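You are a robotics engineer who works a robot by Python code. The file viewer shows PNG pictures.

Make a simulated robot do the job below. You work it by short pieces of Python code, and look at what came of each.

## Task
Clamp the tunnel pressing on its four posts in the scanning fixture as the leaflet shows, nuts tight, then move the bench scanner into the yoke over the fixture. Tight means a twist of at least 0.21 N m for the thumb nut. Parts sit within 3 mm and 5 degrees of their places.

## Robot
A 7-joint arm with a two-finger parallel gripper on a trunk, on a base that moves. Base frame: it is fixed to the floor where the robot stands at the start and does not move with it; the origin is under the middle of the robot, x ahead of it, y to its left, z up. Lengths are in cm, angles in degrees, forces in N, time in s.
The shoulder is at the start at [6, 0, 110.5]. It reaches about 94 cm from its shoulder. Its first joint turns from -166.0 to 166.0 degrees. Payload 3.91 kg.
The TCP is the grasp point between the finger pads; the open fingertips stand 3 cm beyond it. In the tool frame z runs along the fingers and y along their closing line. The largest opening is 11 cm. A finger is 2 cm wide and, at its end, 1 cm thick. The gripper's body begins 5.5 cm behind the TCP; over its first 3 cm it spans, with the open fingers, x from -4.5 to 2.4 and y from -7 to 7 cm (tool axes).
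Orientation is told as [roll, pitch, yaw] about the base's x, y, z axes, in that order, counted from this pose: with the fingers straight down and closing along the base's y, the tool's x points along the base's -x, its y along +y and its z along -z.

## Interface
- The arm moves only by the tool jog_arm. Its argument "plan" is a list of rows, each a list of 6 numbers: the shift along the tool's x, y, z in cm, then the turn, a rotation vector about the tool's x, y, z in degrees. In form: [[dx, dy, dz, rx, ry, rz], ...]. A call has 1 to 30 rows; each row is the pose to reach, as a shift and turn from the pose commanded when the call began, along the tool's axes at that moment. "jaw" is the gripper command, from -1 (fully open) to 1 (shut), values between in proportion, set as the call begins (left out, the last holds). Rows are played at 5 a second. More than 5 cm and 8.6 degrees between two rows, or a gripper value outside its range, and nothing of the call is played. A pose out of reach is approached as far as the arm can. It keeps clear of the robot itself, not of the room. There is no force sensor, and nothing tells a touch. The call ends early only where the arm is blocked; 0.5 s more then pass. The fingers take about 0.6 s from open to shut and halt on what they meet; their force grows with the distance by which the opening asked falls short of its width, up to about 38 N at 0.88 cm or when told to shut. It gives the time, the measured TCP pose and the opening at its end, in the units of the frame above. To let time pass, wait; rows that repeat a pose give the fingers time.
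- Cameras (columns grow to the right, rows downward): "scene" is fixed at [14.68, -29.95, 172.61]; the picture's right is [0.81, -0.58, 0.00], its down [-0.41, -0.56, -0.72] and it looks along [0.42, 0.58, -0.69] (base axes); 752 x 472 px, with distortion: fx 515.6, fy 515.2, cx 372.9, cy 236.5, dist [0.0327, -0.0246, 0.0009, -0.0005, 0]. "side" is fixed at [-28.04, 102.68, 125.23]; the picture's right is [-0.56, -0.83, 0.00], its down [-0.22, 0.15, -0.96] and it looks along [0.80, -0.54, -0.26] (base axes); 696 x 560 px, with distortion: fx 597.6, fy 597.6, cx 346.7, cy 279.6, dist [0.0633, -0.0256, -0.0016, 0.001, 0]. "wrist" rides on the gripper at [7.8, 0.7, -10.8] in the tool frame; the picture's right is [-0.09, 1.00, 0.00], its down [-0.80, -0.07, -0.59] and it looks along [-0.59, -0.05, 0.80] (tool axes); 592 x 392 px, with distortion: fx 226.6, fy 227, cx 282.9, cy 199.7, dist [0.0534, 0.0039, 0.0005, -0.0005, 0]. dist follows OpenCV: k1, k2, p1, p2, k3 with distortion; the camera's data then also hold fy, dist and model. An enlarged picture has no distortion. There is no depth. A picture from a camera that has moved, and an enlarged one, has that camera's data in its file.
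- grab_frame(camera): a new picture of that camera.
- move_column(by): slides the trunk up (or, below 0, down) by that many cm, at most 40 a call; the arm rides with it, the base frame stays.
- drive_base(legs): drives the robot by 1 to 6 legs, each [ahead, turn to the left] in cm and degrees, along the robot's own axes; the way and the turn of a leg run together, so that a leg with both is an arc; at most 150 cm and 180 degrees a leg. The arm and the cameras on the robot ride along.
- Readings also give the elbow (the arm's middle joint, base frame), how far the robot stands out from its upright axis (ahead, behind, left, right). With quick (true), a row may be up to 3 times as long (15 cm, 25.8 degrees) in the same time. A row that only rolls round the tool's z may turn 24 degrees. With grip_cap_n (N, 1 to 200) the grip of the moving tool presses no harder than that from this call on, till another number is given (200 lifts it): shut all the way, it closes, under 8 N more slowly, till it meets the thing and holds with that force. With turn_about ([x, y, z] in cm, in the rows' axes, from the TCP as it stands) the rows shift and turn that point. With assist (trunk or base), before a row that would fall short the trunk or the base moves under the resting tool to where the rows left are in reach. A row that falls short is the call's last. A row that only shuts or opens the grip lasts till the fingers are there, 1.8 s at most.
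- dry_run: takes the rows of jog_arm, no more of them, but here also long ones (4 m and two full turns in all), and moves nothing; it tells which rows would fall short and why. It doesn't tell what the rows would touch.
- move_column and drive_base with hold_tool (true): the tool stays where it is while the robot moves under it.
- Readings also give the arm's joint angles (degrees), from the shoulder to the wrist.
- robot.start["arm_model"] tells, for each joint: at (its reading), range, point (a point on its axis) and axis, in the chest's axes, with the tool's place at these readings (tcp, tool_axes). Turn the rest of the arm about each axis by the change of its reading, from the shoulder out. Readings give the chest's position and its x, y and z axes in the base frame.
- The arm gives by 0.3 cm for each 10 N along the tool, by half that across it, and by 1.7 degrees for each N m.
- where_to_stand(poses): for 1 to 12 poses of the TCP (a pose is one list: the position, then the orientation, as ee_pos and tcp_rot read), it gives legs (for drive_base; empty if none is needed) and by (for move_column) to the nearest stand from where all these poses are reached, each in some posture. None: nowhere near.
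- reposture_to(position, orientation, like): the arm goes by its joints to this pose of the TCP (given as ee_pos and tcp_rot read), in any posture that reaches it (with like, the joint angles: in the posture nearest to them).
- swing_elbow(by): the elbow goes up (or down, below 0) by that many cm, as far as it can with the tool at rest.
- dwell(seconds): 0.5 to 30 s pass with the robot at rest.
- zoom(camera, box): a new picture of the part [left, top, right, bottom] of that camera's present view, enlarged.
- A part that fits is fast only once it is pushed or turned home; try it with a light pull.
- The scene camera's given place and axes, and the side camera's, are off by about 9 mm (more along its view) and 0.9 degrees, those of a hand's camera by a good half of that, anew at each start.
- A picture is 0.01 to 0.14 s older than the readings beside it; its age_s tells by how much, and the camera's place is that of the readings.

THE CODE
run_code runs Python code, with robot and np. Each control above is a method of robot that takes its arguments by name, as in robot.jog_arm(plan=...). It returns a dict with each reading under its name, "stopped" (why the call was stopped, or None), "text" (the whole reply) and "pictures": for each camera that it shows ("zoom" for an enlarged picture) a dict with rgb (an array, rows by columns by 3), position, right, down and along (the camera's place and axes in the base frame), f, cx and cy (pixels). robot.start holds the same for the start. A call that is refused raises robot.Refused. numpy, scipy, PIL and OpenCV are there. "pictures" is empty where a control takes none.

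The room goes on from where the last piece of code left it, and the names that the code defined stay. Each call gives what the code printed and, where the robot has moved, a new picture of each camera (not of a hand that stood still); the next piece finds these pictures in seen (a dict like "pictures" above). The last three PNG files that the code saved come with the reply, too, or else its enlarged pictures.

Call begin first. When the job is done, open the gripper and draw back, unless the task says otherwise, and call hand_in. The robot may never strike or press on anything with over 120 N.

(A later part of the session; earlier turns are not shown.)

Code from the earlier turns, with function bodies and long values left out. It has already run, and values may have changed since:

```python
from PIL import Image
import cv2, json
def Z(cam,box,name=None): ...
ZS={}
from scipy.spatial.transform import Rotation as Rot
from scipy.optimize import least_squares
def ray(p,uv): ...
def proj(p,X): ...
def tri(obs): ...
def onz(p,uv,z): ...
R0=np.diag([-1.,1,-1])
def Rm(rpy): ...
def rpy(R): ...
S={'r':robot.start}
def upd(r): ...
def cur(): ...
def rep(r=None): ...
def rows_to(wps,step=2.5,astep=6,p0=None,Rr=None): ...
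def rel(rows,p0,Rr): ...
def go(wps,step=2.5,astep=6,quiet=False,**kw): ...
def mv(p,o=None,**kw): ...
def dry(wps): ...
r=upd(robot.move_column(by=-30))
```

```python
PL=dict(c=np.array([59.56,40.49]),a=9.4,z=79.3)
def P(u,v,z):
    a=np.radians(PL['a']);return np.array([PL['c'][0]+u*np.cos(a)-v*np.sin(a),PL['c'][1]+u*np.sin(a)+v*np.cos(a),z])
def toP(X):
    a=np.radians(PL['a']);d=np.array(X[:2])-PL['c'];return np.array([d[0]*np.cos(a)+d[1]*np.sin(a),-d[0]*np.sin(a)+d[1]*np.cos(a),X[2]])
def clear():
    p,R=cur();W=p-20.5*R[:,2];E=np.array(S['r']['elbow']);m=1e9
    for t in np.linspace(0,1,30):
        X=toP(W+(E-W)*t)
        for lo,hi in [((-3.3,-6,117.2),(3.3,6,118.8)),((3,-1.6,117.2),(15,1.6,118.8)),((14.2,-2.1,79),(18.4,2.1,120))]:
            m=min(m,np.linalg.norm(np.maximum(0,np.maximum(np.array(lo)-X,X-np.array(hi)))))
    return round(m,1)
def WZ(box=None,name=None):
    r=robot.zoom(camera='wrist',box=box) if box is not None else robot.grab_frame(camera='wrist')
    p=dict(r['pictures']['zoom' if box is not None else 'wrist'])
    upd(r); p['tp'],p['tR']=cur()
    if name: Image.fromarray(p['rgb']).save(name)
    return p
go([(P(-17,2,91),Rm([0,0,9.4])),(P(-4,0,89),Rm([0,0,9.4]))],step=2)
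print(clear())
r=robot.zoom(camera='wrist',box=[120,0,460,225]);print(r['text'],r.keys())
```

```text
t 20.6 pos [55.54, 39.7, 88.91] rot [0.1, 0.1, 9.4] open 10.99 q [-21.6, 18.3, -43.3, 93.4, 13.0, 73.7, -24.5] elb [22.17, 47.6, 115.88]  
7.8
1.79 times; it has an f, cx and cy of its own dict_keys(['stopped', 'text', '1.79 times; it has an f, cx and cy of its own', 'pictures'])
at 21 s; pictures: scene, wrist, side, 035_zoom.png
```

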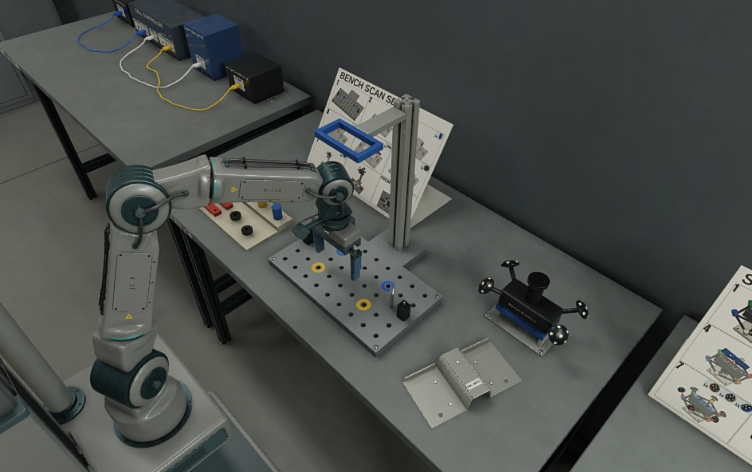

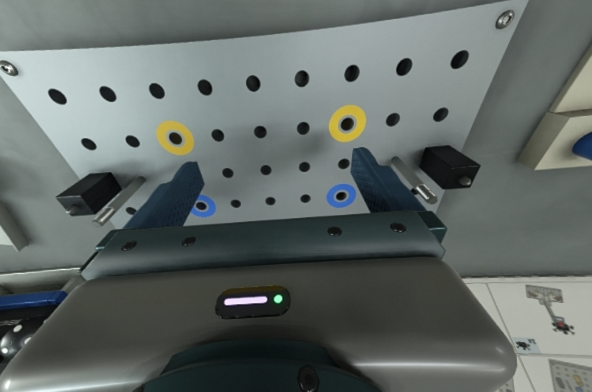

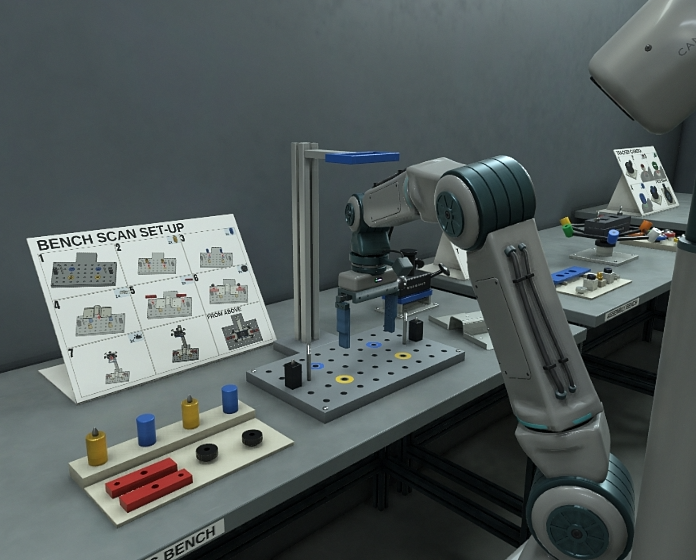

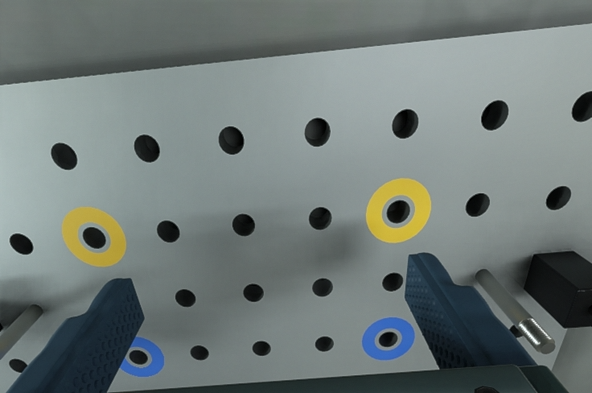

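```python
import time
CAL=[]
def snap():
    CAL.append(WZ([90,0,490,225])); CAL[-1]['q']=S['r']['joint angles']
snap()
for (u,v,z,o) in [(-4,0,89,[0,0,55]),(-3,1,89,[0,0,95]),(-6,0,89,[0,0,-35]),(-3,-1,89,[0,0,-75]),(-6,0,90,[0,-22,9.4]),(-6,0,90,[20,0,9.4]),(-6,0,90,[-20,0,9.4]),(-10,0,90,[0,15,9.4]),(0,0,86,[0,0,9.4])]:
    mv(P(u,v,z),o,astep=8); print(clear()); snap()
Image.fromarray(np.vstack([np.hstack([CAL[i*3+j]['rgb'] for j in range(3)]) for i in range(3)])).save('a.png')
```

```text
t 22.2 pos [55.67, 39.8, 88.95] rot [0.0, 0.0, 54.7] open 10.99 q [-15.0, 16.5, -34.1, 93.2, 9.5, 73.1, -66.6] elb [21.5, 46.34, 116.01]  
7.7
t 23.8 pos [56.48, 41.09, 89.04] rot [0.1, 0.1, 95.2] open 10.99 q [-9.9, 16.7, -26.1, 91.6, 7.4, 73.4, -103.6] elb [22.06, 45.9, 116.01]  
7.5
t 27.7 pos [53.52, 39.5, 89.02] rot [0.1, -0.2, -35.3] open 10.99 q [-27.9, 15.6, -49.7, 97.4, 12.6, 72.5, 19.5] elb [19.94, 48.0, 116.58]  
8.2
t 29.2 pos [56.9, 39.05, 88.88] rot [0.1, -0.1, -74.8] open 10.99 q [-28.7, 24.4, -57.1, 90.7, 20.9, 76.2, 52.5] elb [24.11, 50.84, 114.26]  
7.7
t 31.9 pos [53.53, 39.6, 90.11] rot [-0.1, -21.9, 9.6] open 10.99 q [-29.7, 0.7, -45.7, 110.9, 8.9, 47.9, -21.5] elb [12.31, 42.55, 118.24]  
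13.2
t 33.2 pos [53.59, 39.4, 89.93] rot [20.4, -0.1, 9.1] open 10.99 q [-16.5, 19.9, -48.9, 93.1, 32.1, 86.2, -38.2] elb [23.14, 46.86, 115.4]  
8.6
t 34.8 pos [53.66, 39.52, 90.02] rot [-20.2, 0.1, 9.6] open 10.99 q [-43.8, 16.3, -57.9, 99.4, -6.5, 67.3, -11.0] elb [18.25, 50.95, 116.51]  
8.4
t 36.0 pos [49.79, 38.93, 90.11] rot [0.3, 14.7, 9.5] open 10.99 q [-28.8, 19.3, -53.0, 93.9, 9.4, 88.0, -26.5] elb [21.7, 49.18, 115.45]  
7.4
t 37.4 pos [59.5, 40.35, 85.92] rot [-0.2, 0.7, 9.5] open 10.99 q [-23.1, 28.2, -49.1, 88.1, 21.2, 74.3, -29.3] elb [26.42, 50.71, 112.85]  
9.9
at 37 s; pictures: scene, wrist, side, a.png
```

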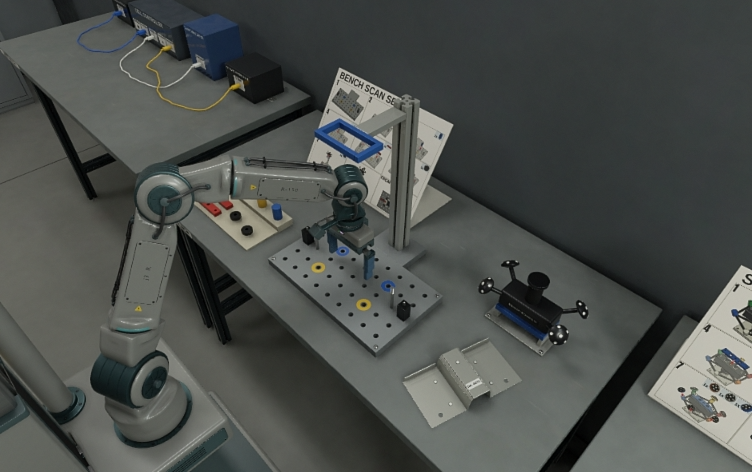

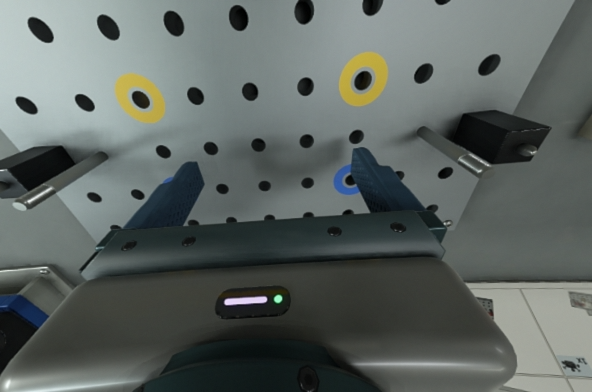

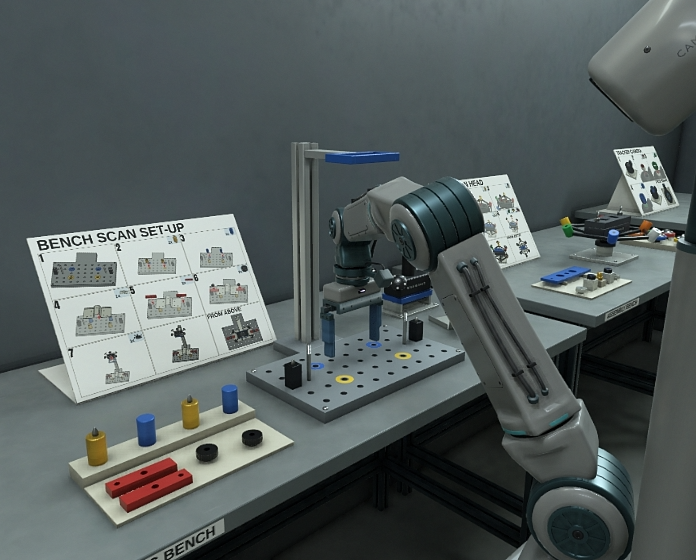

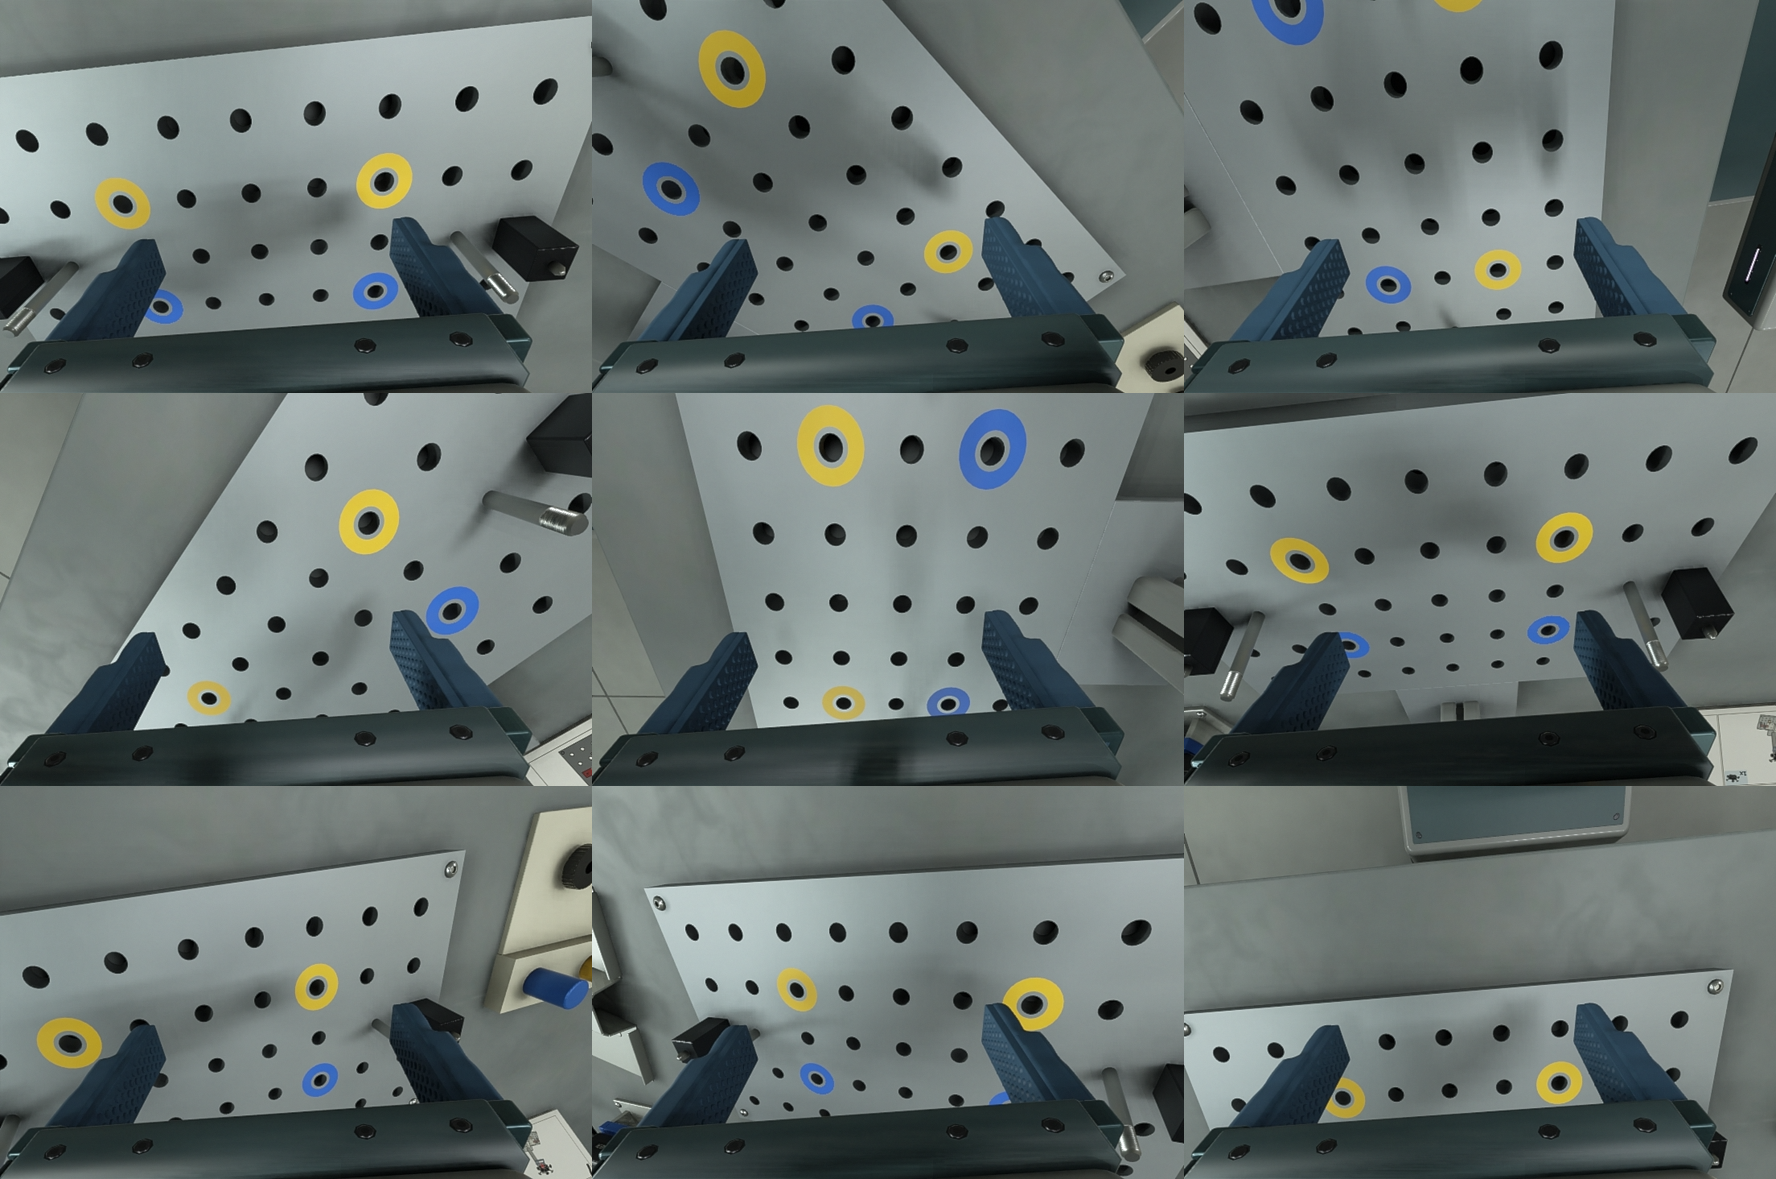

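```python
def rect(p,z,ur,vr,ppc=30):
    # image: rows = +u up, cols = -v to the right (seen from above, robot at the bottom)
    us=np.arange(ur[1],ur[0],-1/ppc);vs=np.arange(vr[1],vr[0],-1/ppc)
    V,U=np.meshgrid(vs,us);a=np.radians(PL['a'])
    X=np.stack([PL['c'][0]+U*np.cos(a)-V*np.sin(a),PL['c'][1]+U*np.sin(a)+V*np.cos(a),np.full_like(U,z)],-1)
    uv=proj(p,X.reshape(-1,3)).reshape(*U.shape,2).astype(np.float32)
    return cv2.remap(p['rgb'],uv[...,0],uv[...,1],cv2.INTER_CUBIC,borderValue=(255,0,255)),(lambda c,r:(ur[1]-r/ppc,vr[1]-c/ppc))
def holes(p,tol=1.8):
    ppc=30;im,f=rect(p,PL['z'],(-11,11),(-19,19),ppc)
    g=im.astype(float).mean(2)
    bg=cv2.medianBlur(g.astype(np.uint8),81).astype(float)
    m=(g<0.6*bg).astype(np.uint8)
    out=[]
    cs,_=cv2.findContours(m,cv2.RETR_EXTERNAL,cv2.CHAIN_APPROX_NONE)
    for c in cs:
        A=cv2.contourArea(c)/ppc**2
        if len(c)<20 or not 0.8<A<1.5: continue
        (cx,cy),(a,b),_=cv2.fitEllipse(c)
        if min(a,b)/max(a,b)<0.88 or abs(np.pi*a*b/4/ppc**2-A)>0.04: continue
        u,v=f(cx,cy);iu,iv=round(u/4),round(v/4)
        if abs(iu)>2 or abs(iv)>4 or np.hypot(u-4*iu,v-4*iv)>tol: continue
        out.append((iu,iv,proj(p,P(u,v,PL['z'])),u-4*iu,v-4*iv,(a+b)/2/ppc))
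    return out
H=[holes(p) for p in CAL]
for h in H: print(len(h),np.mean([x[3:] for x in h],0),np.std([x[3:] for x in h],0))
def corr(p,d):
    M=np.stack([p['right'],p['down'],p['along']],1)
    U,_,Vt=np.linalg.svd(M);M=U@Vt
    M2=M@Rot.from_rotvec(d[3:6],degrees=True).as_matrix()
    q=dict(p);q['position']=np.array(p['position'])+M@d[:3];q['right'],q['down'],q['along']=M2.T
    return q
def res(x,sep=False):
    d=x[:6];cx,cy,z,a,pitch=x[6:11];a=np.radians(a);o=[]
    for p,h in zip(CAL,H):
        q=corr(p,d);G=np.array([[k[0],k[1]] for k in h])*pitch
        X=np.stack([cx+G[:,0]*np.cos(a)-G[:,1]*np.sin(a),cy+G[:,0]*np.sin(a)+G[:,1]*np.cos(a),np.full(len(G),z)],1)
        o.append(proj(q,X)-np.array([k[2] for k in h]))
    return o if sep else np.concatenate(o).ravel()
s=least_squares(res,[0]*6+[59.56,40.49,79.3,9.4,4],loss='soft_l1');np.set_printoptions(precision=3);print(s.x,np.std(s.fun))
for o in res(s.x,True): print(o.mean(0),o.std(0))
print(np.sqrt(np.diag(np.linalg.inv(s.jac.T@s.jac)))*np.std(s.fun))
```

```text
3 [-0.67  1.56  1.1 ] [0.05 0.06 0.  ]
10 [-0.42 -1.61  1.1 ] [0.15 0.09 0.01]
21 [-0.19 -1.54  1.11] [0.14 0.1  0.01]
numpy/_core/fromnumeric.py:3860: RuntimeWarning: Mean of empty slice.
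  return _methods._mean(a, axis=axis, dtype=dtype,
numpy/_core/_methods.py:144: RuntimeWarning: invalid value encountered in scalar divide
  ret = ret.dtype.type(ret / rcount)
numpy/_core/_methods.py:222: RuntimeWarning: Degrees of freedom <= 0 for slice
  ret = _var(a, axis=axis, dtype=dtype, out=out, ddof=ddof,
numpy/_core/_methods.py:180: RuntimeWarning: invalid value encountered in divide
  arrmean = um.true_divide(arrmean, div, out=arrmean,
numpy/_core/_methods.py:214: RuntimeWarning: invalid value encountered in scalar divide
  ret = ret.dtype.type(ret / rcount)
0 nan nan
0 nan nan
9 [-0.31  1.66  1.1 ] [0.07 0.09 0.01]
4 [-0.68 -0.67  1.09] [0.09 1.37 0.01]
22 [-0.57  1.58  1.11] [0.04 0.08 0.01]
1 [-0.9   1.48  1.11] [0. 0. 0.]
3 [-0.69  0.45  1.1 ] [0.14 1.52 0.  ]
Traceback (most recent call last):
  File "code15", line 40, in <module>
    s=least_squares(res,[0]*6+[59.56,40.49,79.3,9.4,4],loss='soft_l1');np.set_printoptions(precision=3);print(s.x,np.std(s.fun))
  File "code15", line 37, in res
    X=np.stack([cx+G[:,0]*np.cos(a)-G[:,1]*np.sin(a),cy+G[:,0]*np.sin(a)+G[:,1]*np.cos(a),np.full(len(G),z)],1)
                   ~^^^^^
IndexError: too many indices for array: array is 1-dimensional, but 2 were indexed
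at 37 s; pictures: none, as the robot has not moved
```

```python
print(toP(onz(CAL[0],(384,181),79.3)),toP(onz(CAL[0],(122,204),79.3)),toP(onz(CAL[2],(314,269),79.3)),toP(onz(CAL[4],(238,54),79.3)))
```

```text
[-4.79  5.78 79.3 ] [-4.8  -9.84 79.3 ] [-4.14  6.29 79.3 ] [-5.2   6.24 79.3 ]
at 37 s; pictures: none, as the robot has not moved
```

```python
PL['c']=P(-0.5,-2.0,0)[:2]
H=[holes(p,1.3) for p in CAL]
for h in H: print(len(h),np.mean([x[3:] for x in h],0),np.std([x[3:] for x in h],0))
s=least_squares(res,[0]*6+[*PL['c'],79.3,9.4,4],loss='soft_l1');np.set_printoptions(precision=3);print(s.x,np.std(s.fun))
for o in res(s.x,True): print(o.mean(0),o.std(0))
print(np.sqrt(np.diag(np.linalg.inv(s.jac.T@s.jac)))*np.std(s.fun))
```

```text
25 [-0.28 -0.07  1.1 ] [0.1  0.22 0.01]
23 [0.12 0.22 1.09] [0.14 0.17 0.02]
21 [0.31 0.46 1.11] [0.14 0.1  0.01]
19 [-0.78 -0.09  1.1 ] [0.14 0.16 0.01]
23 [-0.8   0.37  1.1 ] [0.14 0.11 0.01]
30 [ 0.15 -0.14  1.1 ] [0.07 0.17 0.02]
21 [-0.28  0.09  1.08] [0.15 0.26 0.01]
27 [-0.07 -0.39  1.11] [0.04 0.1  0.01]
12 [-0.44 -0.19  1.11] [0.03 0.15 0.01]
20 [-0.22 -0.02  1.1 ] [0.13 0.22 0.01]
[ 0.426  0.739 -1.043  0.694  0.423 -0.15  59.086 38.877 79.948  9.563  3.994] 0.721253098484858
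[-0.373  1.263] [0.378 0.318]
[-1.006 -0.849] [0.692 0.474]
[0.461 0.458] [0.54  0.511]
[1.601 0.12 ] [0.247 0.052]
[-0.413 -0.117] [0.27  0.216]
[ 0.483 -0.13 ] [0.202 0.175]
[-0.273 -0.362] [0.587 0.303]
[-0.323 -0.111] [0.09  0.324]
[ 1.107 -0.151] [0.452 0.105]
[-0.045  0.054] [0.121 0.089]
[0.024 0.029 0.024 0.065 0.057 0.065 0.008 0.006 0.021 0.069 0.006]
at 37 s; pictures: none, as the robot has not moved
```

```python
D=s.x[:6].copy();PL.update(c=s.x[6:8].copy(),z=s.x[8],a=s.x[9])
def C(p): return corr(p,D)
def draw(p,pts,name=None,col=(255,0,0),im=None,r=2):
    im=p['rgb'].copy() if im is None else im
    for uv in np.atleast_2d(proj(p,pts)): cv2.circle(im,(int(round(uv[0]*16)),int(round(uv[1]*16))),r*16,col,-1,cv2.LINE_AA,4)
    if name: Image.fromarray(im).save(name)
    return im
def toolpts(p,L): return np.array([p['tp']+p['tR']@np.array(x,float) for x in L])
FL=WZ([140,140,230,200]);FR=WZ([325,130,415,190])
L=[(x,y,z) for x in(-1,1) for y in (-5.5,5.5,-6.5,6.5) for z in (3,0)]
ims=[]
for p in (FL,FR):
    im=draw(C(p),toolpts(p,L)); im=draw(p,toolpts(p,L),col=(0,255,0),im=im);ims.append(im)
Image.fromarray(np.hstack(ims)).save('a.png')
M=np.stack([FL['right'],FL['down'],FL['along']],1)
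print(FL['tR'].T@(FL['position']-FL['tp']),FL['tR'].T@(C(FL)['position']-FL['tp']))
```

```text
[  7.747   0.801 -10.709] [  7.734   1.23  -11.986]
at 37 s; pictures: a.png
```

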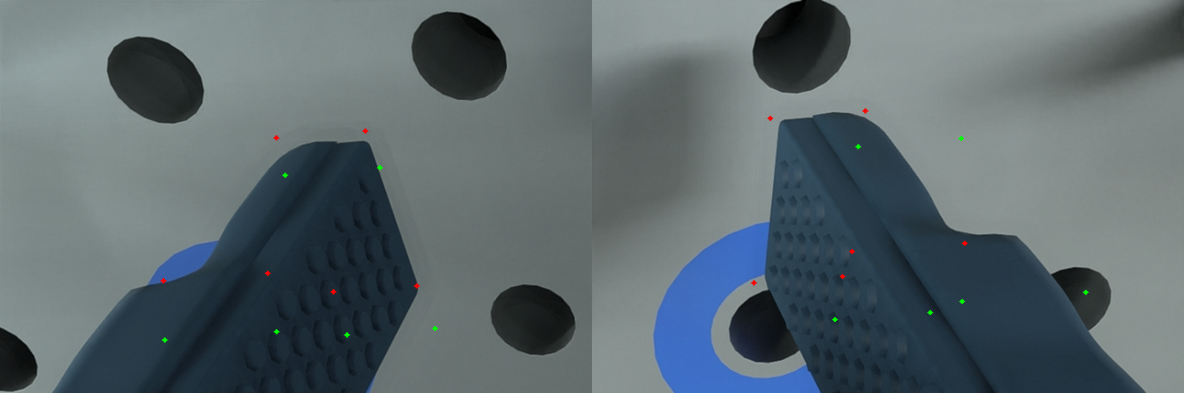

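```python
for p in CAL:
    M=np.stack([p['right'],p['down'],p['along']],1)
    print(p['tR'].T@(p['position']-p['tp']),Rot.from_matrix(p['tR'].T@M).as_euler('xyz',degrees=True))
p=robot.start['pictures']['wrist'];M=np.stack([p['right'],p['down'],p['along']],1);R=Rm(robot.start['tcp_rot'])
print(R.T@(p['position']-np.array(robot.start['ee_pos'])),Rot.from_matrix(R.T@M).as_euler('xyz',degrees=True))
for i in range(3):
    r=upd(robot.dwell(seconds=0.5));rep();p=WZ();M=np.stack([p['right'],p['down'],p['along']],1)
    print(p['position'],p['tR'].T@(p['position']-p['tp']),Rot.from_matrix(p['tR'].T@M).as_euler('xyz',degrees=True))
print(robot.grab_frame(camera='wrist')['text'])
```

```text
[  7.81    0.771 -10.645] [-36.518   0.079  95.055]
[  7.664   0.822 -10.71 ] [-36.538   0.025  95.033]
[  7.823   0.769 -10.815] [-36.491  -0.052  95.057]
[  7.783   0.645 -10.656] [-36.499   0.063  94.886]
[  7.859   0.698 -10.783] [-36.549   0.061  94.958]
[  7.798   0.684 -10.713] [-36.497   0.004  94.979]
[  7.655   0.699 -10.701] [-36.396   0.04   94.912]
[  7.676   0.771 -10.733] [-36.496  -0.058  95.088]
[  7.715   0.583 -10.813] [-36.353  -0.167  95.013]
[  7.747   0.801 -10.709] [-36.431  -0.099  95.041]
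[  7.863   0.833 -10.84 ] [-36.448   0.062  94.816]
t 37.9 pos [59.49, 40.39, 85.91] rot [-0.3, 0.6, 9.5] open 10.99 q [-23.2, 28.1, -49.1, 88.2, 21.2, 74.1, -29.2] elb [26.42, 50.71, 112.85]  
[51.82 39.96 96.7 ] [  7.748   0.786 -10.714] [-36.436  -0.007  95.047]
t 38.4 pos [59.48, 40.39, 85.91] rot [-0.3, 0.6, 9.5] open 10.99 q [-23.2, 28.1, -49.1, 88.2, 21.2, 74.1, -29.2] elb [26.42, 50.71, 112.85]  
[51.82 39.96 96.7 ] [  7.738   0.784 -10.714] [-36.423  -0.009  95.052]
t 38.9 pos [59.48, 40.39, 85.91] rot [-0.3, 0.6, 9.5] open 10.99 q [-23.2, 28.1, -49.1, 88.2, 21.2, 74.1, -29.2] elb [26.42, 50.71, 112.85]  
[51.82 39.96 96.7 ] [  7.738   0.784 -10.714] [-36.421  -0.006  95.05 ]
taken
at 39 s; pictures: scene, wrist, side
```

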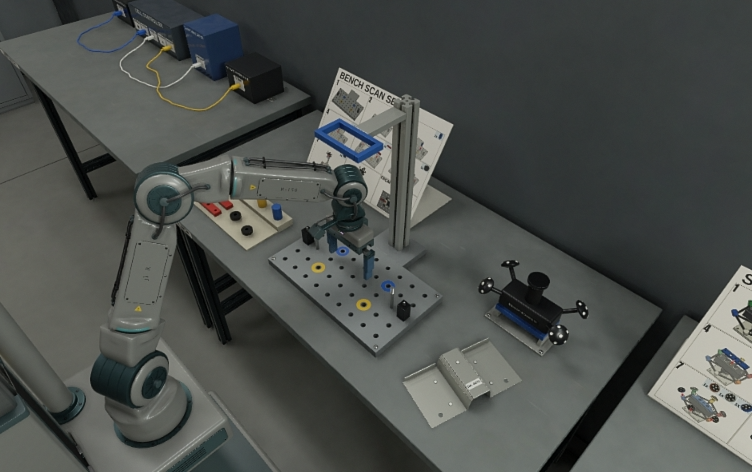

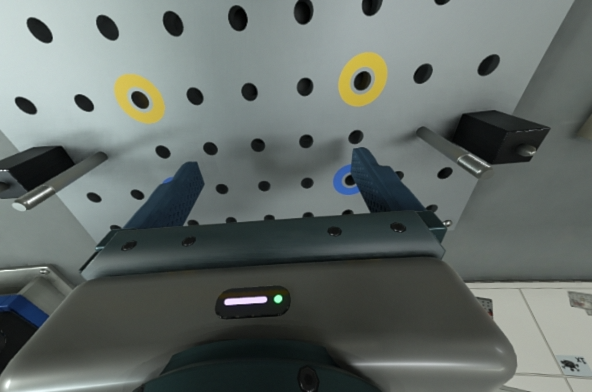

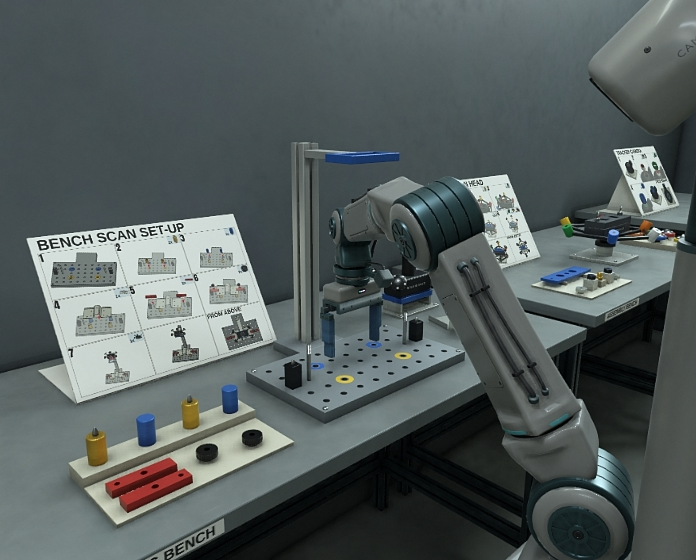

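```python
def Mof(p):
    M=np.stack([p['right'],p['down'],p['along']],1);U,_,Vt=np.linalg.svd(M);return U@Vt
def setpose(p,t,M):
    q=dict(p);q['position']=np.array(t);q['right'],q['down'],q['along']=M.T;return q
NT=np.mean([p['tR'].T@(p['position']-p['tp']) for p in CAL],0)
NR=Rot.from_matrix([p['tR'].T@Mof(p) for p in CAL]).mean().as_matrix()
def mount(D): return NT+NR@D[:3],NR@Rot.from_rotvec(D[3:],degrees=True).as_matrix()
MT,MR=mount(D);print(NT,MT)
def T(p): return setpose(p,MT,MR)   # camera in tool frame
for a,b in [((368,141.5),(189,120.5)),((417.5,290),(173,274))]:
    o,d1=ray(T(FL),a);o,d2=ray(T(FR),b)
    t=np.linalg.lstsq(np.stack([-d1,d2],1),np.array([0,10.99,0]),rcond=None)[0]
    print(o+d1*t[0],o+d2*t[1])
def pnp(p,h):
    X=np.array([P(4*k[0],4*k[1],PL['z']) for k in h]);uv=np.array([k[2] for k in h])
    s=least_squares(lambda d:(proj(corr(p,d),X)-uv).ravel(),np.zeros(6),loss='soft_l1',f_scale=0.3)
    return corr(p,s.x),np.std(s.fun)
for p in CAL:
    h=holes(C(p),0.6);q,e=pnp(C(p),h)
    R=Mof(q)@MR.T;t=q['position']-R@MT
    R2=Mof(p)@NR.T;t2=p['position']-R2@NT
    print(len(h),round(e,2),t-p['tp'],rpy(R)-rpy(p['tR']),'|',t-t2,rpy(R)-rpy(R2))
```

```text
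[  7.753   0.724 -10.728] [  7.741   1.151 -12.005]
[ 0.951 -5.466  2.777] [1.026 5.524 2.811]
[-0.947 -5.457  2.765] [-0.829  5.531  2.834]
25 0.07 [ 0.001  0.067 -0.045] [-0.095 -0.039 -0.065] | [0.059 0.019 0.032] [-0.18   0.009 -0.012]
23 0.13 [-0.081  0.066  0.086] [-0.156 -0.016  0.005] | [-0.058 -0.073  0.096] [-0.185  0.047  0.036]
21 0.05 [-0.058 -0.032  0.031] [-0.13  -0.04  -0.073] | [-0.035  0.038 -0.058] [-0.087 -0.03  -0.017]
19 0.04 [-0.001  0.067 -0.021] [ 0.031 -0.065  0.082] | [0.046 0.095 0.048] [-0.04  -0.036 -0.034]
24 0.07 [-0.037  0.089  0.047] [-0.046 -0.076  0.061] | [-0.005  0.003 -0.017] [-0.111  0.003  0.017]
30 0.11 [-0.073 -0.037  0.007] [ 0.129 -0.06  -0.014] | [-0.047  0.002  0.034] [ 0.126 -0.038 -0.039]
21 0.07 [-0.01   0.003  0.095] [-0.101  0.018  0.05 ] | [-0.092 -0.021  0.131] [-0.158 -0.022 -0.061]
27 0.07 [0.    0.037 0.015] [-0.168 -0.269 -0.016] | [-0.073 -0.002  0.017] [-0.118 -0.226  0.059]
12 0.05 [ 0.014 -0.068 -0.006] [-0.277 -0.022 -0.039] | [-0.043  0.096 -0.069] [-0.129 -0.159 -0.029]
20 0.07 [-0.033  0.059  0.003] [-0.146 -0.052 -0.062] | [-0.019  0.005  0.028] [-0.061 -0.105 -0.023]
at 39 s; pictures: none, as the robot has not moved
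```

```python
Q=[pnp(C(p),holes(C(p),0.6))[0] for p in CAL]
PL0=dict(PL)
def resm(x):
    mt,mr=mount(x[:6]);o=[]
    Rw=Rot.from_euler('z',x[9],degrees=True).as_matrix();c=np.array([*PL0['c'],PL0['z']])
    for p,q in zip(CAL,Q):
        R=Rw@Mof(q)@mr.T;t=Rw@(q['position']-c)+c+x[6:9]-R@mt
        R2=Mof(p)@NR.T;t2=p['position']-R2@NT
        o+=[(t-p['tp'])/0.06,(t-t2)/0.06,Rot.from_matrix(R@p['tR'].T).as_rotvec(degrees=True)/0.12,Rot.from_matrix(R@R2.T).as_rotvec(degrees=True)/0.12]
    pts=[]
    for a,b in [((368,141.5),(189,120.5)),((417.5,290),(173,274))]:
        oo,d1=ray(setpose(FL,mt,mr),a);oo,d2=ray(setpose(FR,mt,mr),b)
        t=np.linalg.lstsq(np.stack([-d1,d2],1),np.array([0,10.99,0]),rcond=None)[0]
        pts+=[oo+d1*t[0],oo+d2*t[1]]
    m=np.mean(pts,0);o.append((m-[0,0,2.95])/[0.03,0.02,0.1])
    return np.concatenate(o)
s2=least_squares(resm,[*D,0,0,0,0]);print(s2.x,np.std(s2.fun),s2.fun[-3:])
D=s2.x[:6].copy();MT,MR=mount(D);PL.update(c=PL0['c']+s2.x[6:8],z=PL0['z']+s2.x[8],a=PL0['a']+s2.x[9]);print(PL,MT)
DF={}
def tri_pairs(): pass
old={'scene':{( -1,2):(267,184),(-1,-2):(401,294),(1,2):(339,136),(1,-2):(473,239)},'side':{(-1,2):(303,329),(-1,-2):(472,261),(1,2):(219,291),(1,-2):(388,229)}}
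for cam in('scene','side'):
    p=ZS[cam+'_plate'];X=np.array([P(4*i,4*j,PL['z']) for i,j in old[cam]]);uv=np.array(list(old[cam].values()))
    f=lambda d:np.r_[(proj(corr(p,d),X)-uv).ravel()/0.4,d/[0.7,0.7,1.2,0.7,0.7,0.7]]
    d=least_squares(f,np.zeros(6)).x
    h=holes(corr(p,d),0.6);X=np.array([P(4*k[0],4*k[1],PL['z']) for k in h]);uv=np.array([k[2] for k in h])
    sx=least_squares(f,d,loss='soft_l1');DF[cam]=sx.x;print(cam,len(h),sx.x,np.std(sx.fun[:-6])*0.4)
def F(p,cam): return corr(p,DF[cam])
def tri2(name,a,b):
    X,e=tri([(F(ZS['scene_'+name],'scene'),a),(F(ZS['side_'+name],'side'),b)]);return X,e
for nm,pts in {'plate':{'studLtop':((259,73),(199,229)),'studRtop':((486,243),(480,137)),'pinL':((235,64),(153,272)),'pinR':((521,286),(512,149)),'studLbase':((265,130),(200,333))},
 'tray':{'Y1tip':((308,40),(100,199)),'Y2tip':((446,146),(372,106)),'B1':((378,108),(245,173)),'B2':((522,220),(489,88)),'N1':((329,257),(423,265)),'N2':((383,325),(554,222)),'S1c':((263,181),(242,331)),'S1e':((231,153),(164,362)),'S2c':((203,208),(273,371)),'S2e':((236,237),(347,339))},
 'scan':{'knob':((470,83),(198,108)),'holeL':((232,411),(579,430)),'dotTop':((274,284),(413,349)),'cornL':((211,443),(633,442))},
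 'yoke':{'FL':((84,239),(382,259)),'FR':((312,381),(638,244)),'BL':((217,174),(243,248)),'FLb':((86,271),(382,302)),'mast':((568,82),(133,188))}}.items():
    for k,(a,b) in pts.items():
        X,e=tri2(nm,a,b);print(k,X,toP(X),round(e,2))
X,e=tri([(F(robot.start['pictures']['scene'],'scene'),(339,68)),(F(robot.start['pictures']['side'],'side'),(26,238))]);print('leaflet TL',toP(X),e)
X,e=tri([(F(robot.start['pictures']['scene'],'scene'),(307,163)),(F(robot.start['pictures']['side'],'side'),(77,403))]);print('leaflet BL',toP(X),e)
X,e=tri([(F(robot.start['pictures']['scene'],'scene'),(452,122)),(F(robot.start['pictures']['side'],'side'),(233,214))]);print('leaflet TR',toP(X),e)
```

```text
[ 0.505  0.721 -1.03   0.625  0.112  0.111  0.024 -0.046 -0.033 -0.386] 0.6729877445857442 [ 1.509  1.236 -1.47 ]
{'c': array([59.11 , 38.831]), 'a': np.float64(9.177010737656826), 'z': np.float64(79.91553179511422)} [  7.742   1.23  -11.985]
scene 40 [ 0.734 -0.138 -0.674 -0.198 -0.061 -0.632] 0.02139912946465059
side 38 [ 0.16  -0.706  0.009 -0.12   0.857 -0.137] 0.0295553019623925
studLtop [56.986 51.612 86.701] [-0.058 12.956 86.701] 0.07
studRtop [61.183 26.028 86.776] [  0.005 -12.969  86.776] 0.08
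pinL [56.584 55.195 84.99 ] [ 0.116 16.557 84.99 ] 0.07
pinR [61.777 22.428 85.012] [  0.017 -16.619  85.012] 0.07
studLbase [57.029 51.64  79.857] [-0.012 12.977 79.857] 0.02
Y1tip [51.107 88.603 85.018] [ 0.037 50.411 85.018] 0.05
Y2tip [53.365 74.775 85.012] [ 0.061 36.4   85.012] 0.03
B1 [52.207 81.723 83.793] [ 0.026 43.444 83.793] 0.04
B2 [54.434 67.89  83.769] [ 0.019 29.433 83.769] 0.01
N1 [45.515 75.483 79.983] [-7.576 38.351 79.983] 0.01
N2 [45.568 68.463 80.032] [-8.643 31.412 80.032] 0.02
S1c [45.249 84.308 79.712] [-6.431 47.105 79.712] 0.01
S1e [44.746 87.882 79.712] [-6.357 50.714 79.712] 0.02
S2c [41.397 84.087 79.681] [-10.269  47.502  79.681] 0.04
S2e [41.951 80.547 79.681] [-10.286  43.919  79.681] 0.04
knob [83.602  6.364 93.257] [ 19.    -35.958  93.257] 0.09
holeL [54.124  0.564 78.085] [-11.025 -36.982  78.085] 0.06
dotTop [62.929  5.954 81.752] [ -1.473 -33.066  81.752] 0.02
cornL [50.989 -0.536 78.099] [-14.296 -37.568  78.099] 0.08
FL [ 54.976  44.214 119.275] [ -3.223   5.973 119.275] 0.04
FR [ 56.903  32.356 119.245] [ -3.212  -6.041 119.245] 0.0
BL [ 61.341  45.238 119.273] [  3.225   5.969 119.273] 0.02
FLb [ 54.948  44.209 117.949] [ -3.251   5.973 117.949] 0.02
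mast [ 74.841  41.332 120.564] [ 15.929  -0.04  120.564] 0.03
leaflet TL [ 37.321  45.155 104.392] 0.11328647948419443
leaflet BL [22.608 45.024 78.327] 0.02785730468389165
leaflet TR [ 37.227   3.373 104.693] 0.3359676721681017
at 39 s; pictures: none, as the robot has not moved
```

```python
def toolof(q):
    R=Mof(q)@MR.T;return q['position']-R@MT,R
def loc(box=[90,0,490,225],tol=0.6):
    p=WZ(box);h=holes(C(p),tol);q,e=pnp(C(p),h)
    d=np.r_[Mof(p).T@(q['position']-p['position']),Rot.from_matrix(Mof(p).T@Mof(q)).as_rotvec(degrees=True)]
    return q,d,len(h),e
q,d,n,e=loc();S['cmd']=toolof(q);print(toP(S['cmd'][0]),rpy(S['cmd'][1]),n,e)
LOG=[]
def go(wps,step=2.5,astep=6,quiet=False,hold=0,**kw):
    p0,Rr=S['cmd']; rows=rows_to(wps,step,astep,p0,Rr); rows+=[rows[-1]]*hold
    while rows:
        ch,rows=rows[:30],rows[30:]
        r=upd(robot.jog_arm(plan=rel(ch,p0,Rr),**kw))
        if r['stopped']:
            print(r['text']); S['cmd']=cur(); break
        p0,Rr=ch[-1];S['cmd']=(p0,Rr)
    ep=cur()[0]-S['cmd'][0];er=Rot.from_matrix(cur()[1]@S['cmd'][1].T).as_rotvec(degrees=True)
    LOG.append((ep,er))
    if not quiet: print('P',toP(cur()[0]),'rot',r['tcp_rot'],'err',ep,er,'open',r['opening'],'q',r['joint angles'],'clr',clear())
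    return r
def O(yaw=0,roll=0,pitch=0): return Rm([roll,pitch,PL['a']+yaw])
def mv(u,v,z,yaw=None,**kw):
    R=S['cmd'][1] if yaw is None else (O(yaw) if np.isscalar(yaw) else yaw)
    return go([(P(u,v,z),R)],**kw)
def jawv(w): return float(np.clip(1-2*w/11,-1,1))
def grip(w=None,n=5,**kw): return go([S['cmd']],hold=n,jaw=1.0 if w is None else jawv(w),**kw)
go([(P(-2,1.5,90),O()),(P(-12,3,91),O()),(P(-12,20,93),O()),(P(-1,36.4,91),O())],step=3,jaw=jawv(5))
p=WZ([200,60,380,200],'a.png')
Image.fromarray(draw(C(p),[P(0.06,36.4,85.0),P(0.02,29.43,83.77),P(0.03,43.44,83.79),P(-7.58,38.35,79.98)])).save('a.png')
```

```text
[ 0.606  1.485 85.895] [-0.243  0.597  9.436] 20 0.05943524753208166
P [-1.064 36.425 91.03 ] rot [-0.2, -0.2, 9.1] err [-0.068  0.014  0.03 ] [-0.166 -0.229 -0.077] open 4.97 q [-49.3, 27.8, -34.3, 74.6, 15.2, 81.9, 15.8] clr 28.9
at 43 s; pictures: scene, wrist, side, a.png
```

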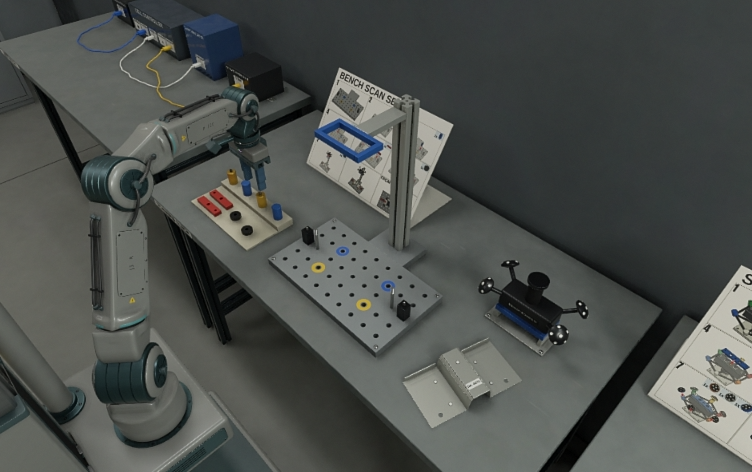

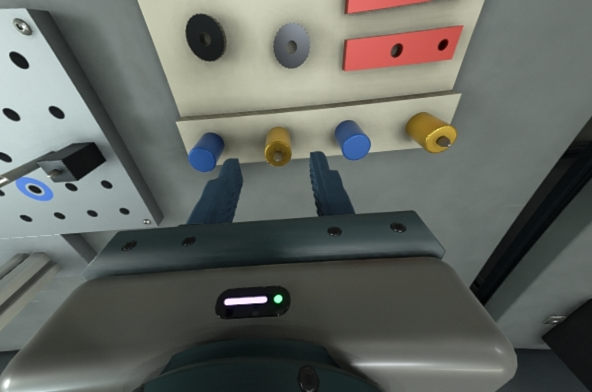

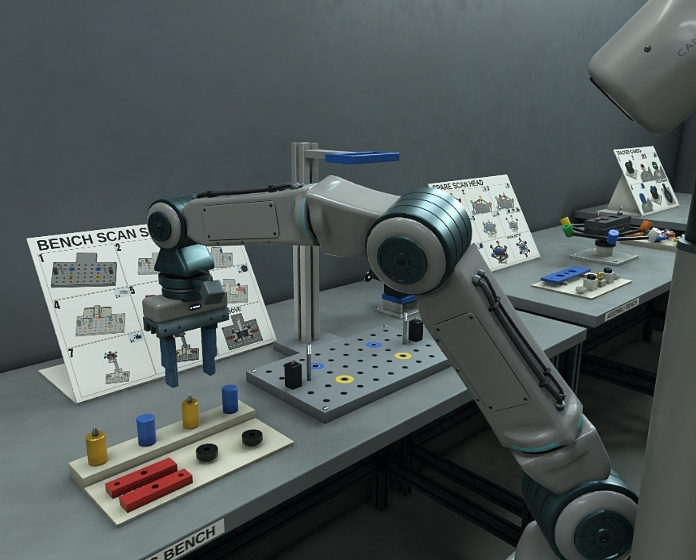

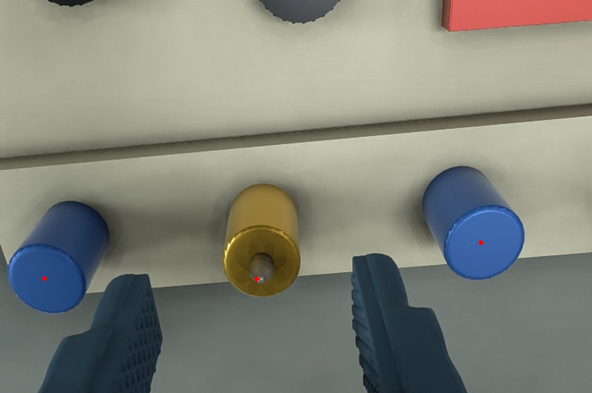

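```python
from scipy.ndimage import map_coordinates, gaussian_filter
def basis(ax):
    ax=np.array(ax,float);ax/=np.linalg.norm(ax);e1=np.cross([0,1,0.],ax);e1/=np.linalg.norm(e1);return e1,np.cross(ax,e1),ax
def circ(c,r,ax=(0,0,1),a0=0,a1=360,n=40,ref=None):
    e1,e2,ax=basis(ax)
    if ref is not None:
        e1=np.array(ref)-c;e1=e1-ax*(e1@ax);e1/=np.linalg.norm(e1);e2=np.cross(ax,e1)
    t=np.radians(np.linspace(a0,a1,n));return np.array(c)+r*(np.outer(np.cos(t),e1)+np.outer(np.sin(t),e2))
def sil(c0,c1,r,cam,n=12,t0=0.1,t1=0.9):
    c0=np.array(c0,float);c1=np.array(c1,float);ax=(c1-c0)/np.linalg.norm(c1-c0);e1=cam-c0;e1=e1-ax*(e1@ax);d=np.linalg.norm(e1);e1/=d;e2=np.cross(ax,e1)
    ca=r/d;sa=np.sqrt(1-ca*ca);t=np.linspace(t0,t1,n)[:,None]
    return [c0+(c1-c0)*t+r*(ca*e1+s*sa*e2) for s in(1,-1)]
def line(a,b,n=12,t0=0.1,t1=0.9):
    t=np.linspace(t0,t1,n)[:,None];return np.array(a,float)+(np.array(b,float)-np.array(a,float))*t
def over(p,curves,im=None,col=(255,0,0),dots=False):
    im=p['rgb'].copy() if im is None else im
    for c in curves:
        uv=np.round(np.atleast_2d(proj(p,c))*16).astype(np.int32)
        if dots:
            for a in uv: cv2.circle(im,tuple(int(x) for x in a),14,col,-1,cv2.LINE_AA,4)
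        else: cv2.polylines(im,[uv],False,col,1,cv2.LINE_AA,4)
    return im
def efit(model,x0,views,rs=(10,5,3),prior=None,chan=None,thr=3):
    x=np.array(x0,float);x00=x.copy()
    ims=[gaussian_filter((chan(p['rgb'].astype(float)) if chan else p['rgb'].astype(float)),(0.8,0.8,0)) for p in views]
    for R in rs:
        obs=[]
        for p,im in zip(views,ims):
            ob=[]
            for c in model(x,p):
                uv=proj(p,c);t=np.gradient(uv,axis=0);n=np.stack([t[:,1],-t[:,0]],1);n/=np.linalg.norm(n,axis=1)[:,None]+1e-9
                s=np.arange(-R-1,R+1.01,0.25);pts=uv[:,None,:]+s[None,:,None]*n[:,None,:]
                v=np.stack([map_coordinates(im[...,k],[pts[...,1],pts[...,0]],order=1,mode='nearest') for k in range(im.shape[2])],-1)
                g=np.linalg.norm(v[:,8:]-v[:,:-8],axis=-1)/2;ss=s[4:-4]
                k=np.argmax(g*np.exp(-0.5*(ss/(1.5*R))**2),1);w=g[np.arange(len(k)),k]
                ok=(w>thr)&(k>0)&(k<len(ss)-1)&(uv[:,0]>2)&(uv[:,1]>2)&(uv[:,0]<im.shape[1]-3)&(uv[:,1]<im.shape[0]-3)
                ob.append((uv+ss[k][:,None]*n,n,ok))
            obs.append(ob)
        def f(x):
            o=[]
            for p,ob in zip(views,obs):
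                for c,(e,n,ok) in zip(model(x,p),ob): o.append((((proj(p,c)-e)*n).sum(1))[ok])
            if prior is not None: o.append((x-x00)/np.array(prior))
            return np.concatenate(o)
        s=least_squares(f,x,loss='cauchy',f_scale=max(0.7,R/4));x=s.x
    return x,np.median(np.abs(s.fun)),len(s.fun)
def postmodel(x,p,h=4.0):
    u,v,zb,r=x[:4];b=P(u,v,zb);t=P(u,v,zb+h);cam=p['position']
    return sil(b,t,r,cam)+[circ(b,r,a0=-65,a1=65,n=20,ref=cam),circ(t-[0,0,0.05],r-0.03,a0=115,a1=245,n=20,ref=cam)]
pw=C(WZ([240,110,320,175]));ps=F(Z('side',[165,380,225,435]),'side');pc=F(Z('scene',[240,180,290,215]),'scene')
x,e,n=efit(postmodel,[0.05,36.4,79.8,1.2],[ps,pc]);print(x,e,n)
x2,e,n=efit(postmodel,x,[pw],prior=[1,1,0.0001,1]);print(x2,e,n)
def stack(ims,name='a.png'):
    h=max(i.shape[0] for i in ims);Image.fromarray(np.hstack([np.pad(i,((0,h-i.shape[0]),(0,0),(0,0))) for i in ims])).save(name)
stack([over(pw,postmodel(x2,pw),dots=True),over(ps,postmodel(x,ps),dots=True),over(pc,postmodel(x,pc),dots=True)])
```

```text
[ 0.018 36.478 79.864  1.243] 0.506326973702959 122
[ 0.088 36.516 79.864  1.242] 0.4560957186449368 66
at 43 s; pictures: none, as the robot has not moved
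```

View /workdir/runs/start0/a.png

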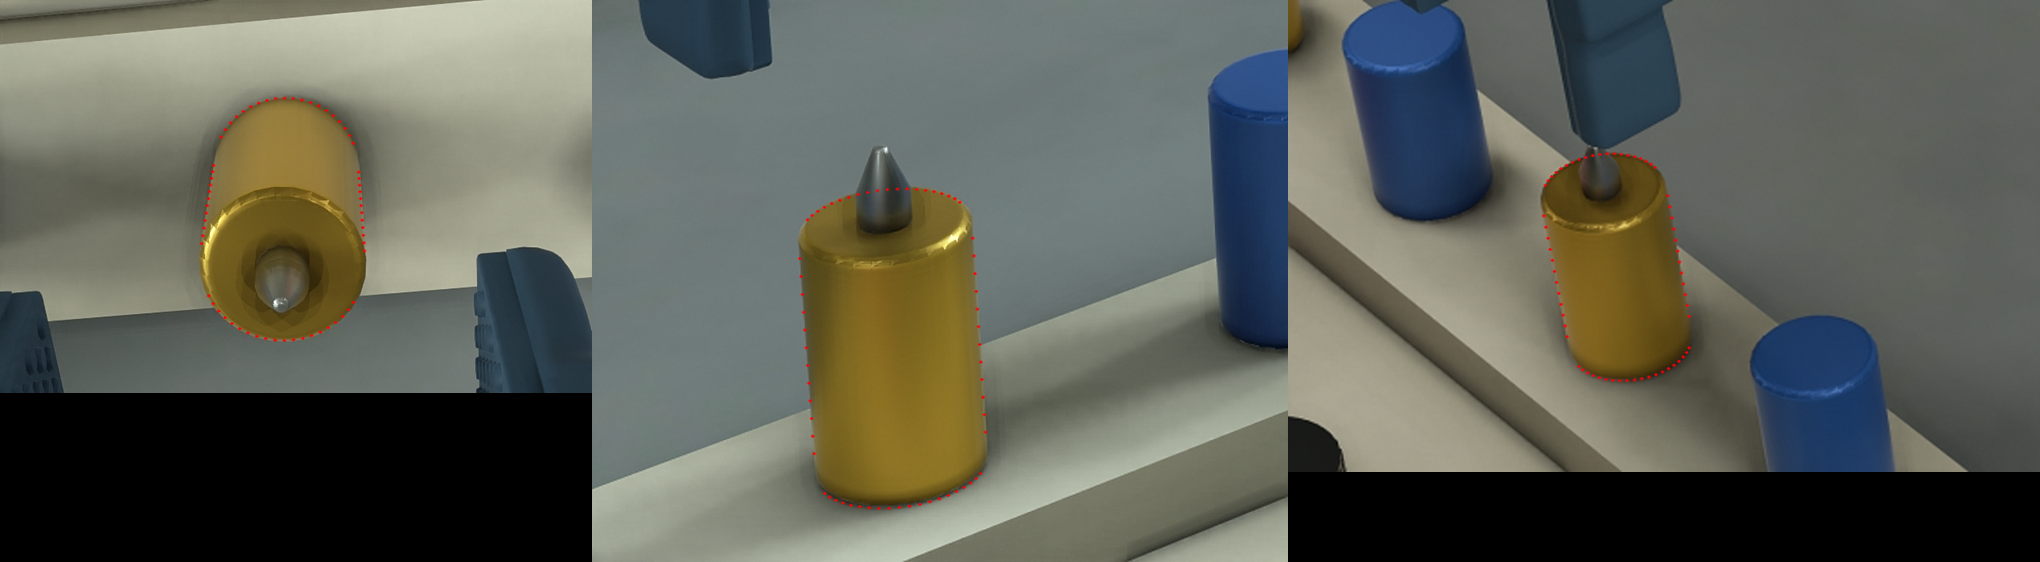

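```python
def stack(ims,name='a.png'):
    h=max(i.shape[0] for i in ims);im=np.hstack([np.pad(i,((0,h-i.shape[0]),(0,0),(0,0))) for i in ims])
    if im.shape[1]>1800: im=cv2.resize(im,None,fx=1800/im.shape[1],fy=1800/im.shape[1],interpolation=cv2.INTER_AREA)
    Image.fromarray(im).save(name)
def ZF(cam,X,half=3.0):
    p0=F(robot.start['pictures'][cam],cam);c=proj(p0,X);d=np.linalg.norm(X-p0['position']);h=max(half*p0['f']/d,12);H_,W_=p0['rgb'].shape[:2]
    w=h*W_/H_;box=[int(max(0,c[0]-w)),int(max(0,c[1]-h)),int(min(W_,c[0]+w)),int(min(H_,c[1]+h))]
    return F(Z(cam,box),cam)
mv(0.04,36.48,87.5,0)
mv(0.04,36.48,83.6,0,step=1.2)
pw=C(WZ([235,130,335,215]))
x2,e,n=efit(postmodel,[0.04,36.48,79.86,1.245],[pw],prior=[1,1,0.0001,0.001],rs=(16,6,3));print(x2,e,n)
print('tool by cam',toP(toolof(pw)[0]),rpy(toolof(pw)[1]))
stack([over(pw,postmodel(x2,pw),dots=True),ZF('side',P(0,36.5,83),5)['rgb']])
```

```text
P [ 0.01  36.555 87.52 ] rot [-0.1, -0.2, 9.1] err [-0.041  0.069  0.02 ] [-0.067 -0.213 -0.077] open 4.97 q [-49.3, 30.2, -35.1, 77.0, 17.0, 77.7, 14.1] clr 29.7
P [ 0.05  36.488 83.63 ] rot [-0.1, -0.3, 9.1] err [0.009 0.009 0.03 ] [-0.051 -0.312 -0.077] open 4.97 q [-49.1, 31.4, -34.1, 81.7, 17.6, 72.0, 13.4] clr 30.6
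[ 0.187 36.496 79.86   1.245] 0.4526672738247194 66
tool by cam [ 0.189 36.516 83.584] [-0.173 -0.366  9.102]
at 45 s; pictures: scene, wrist, side, a.png
```

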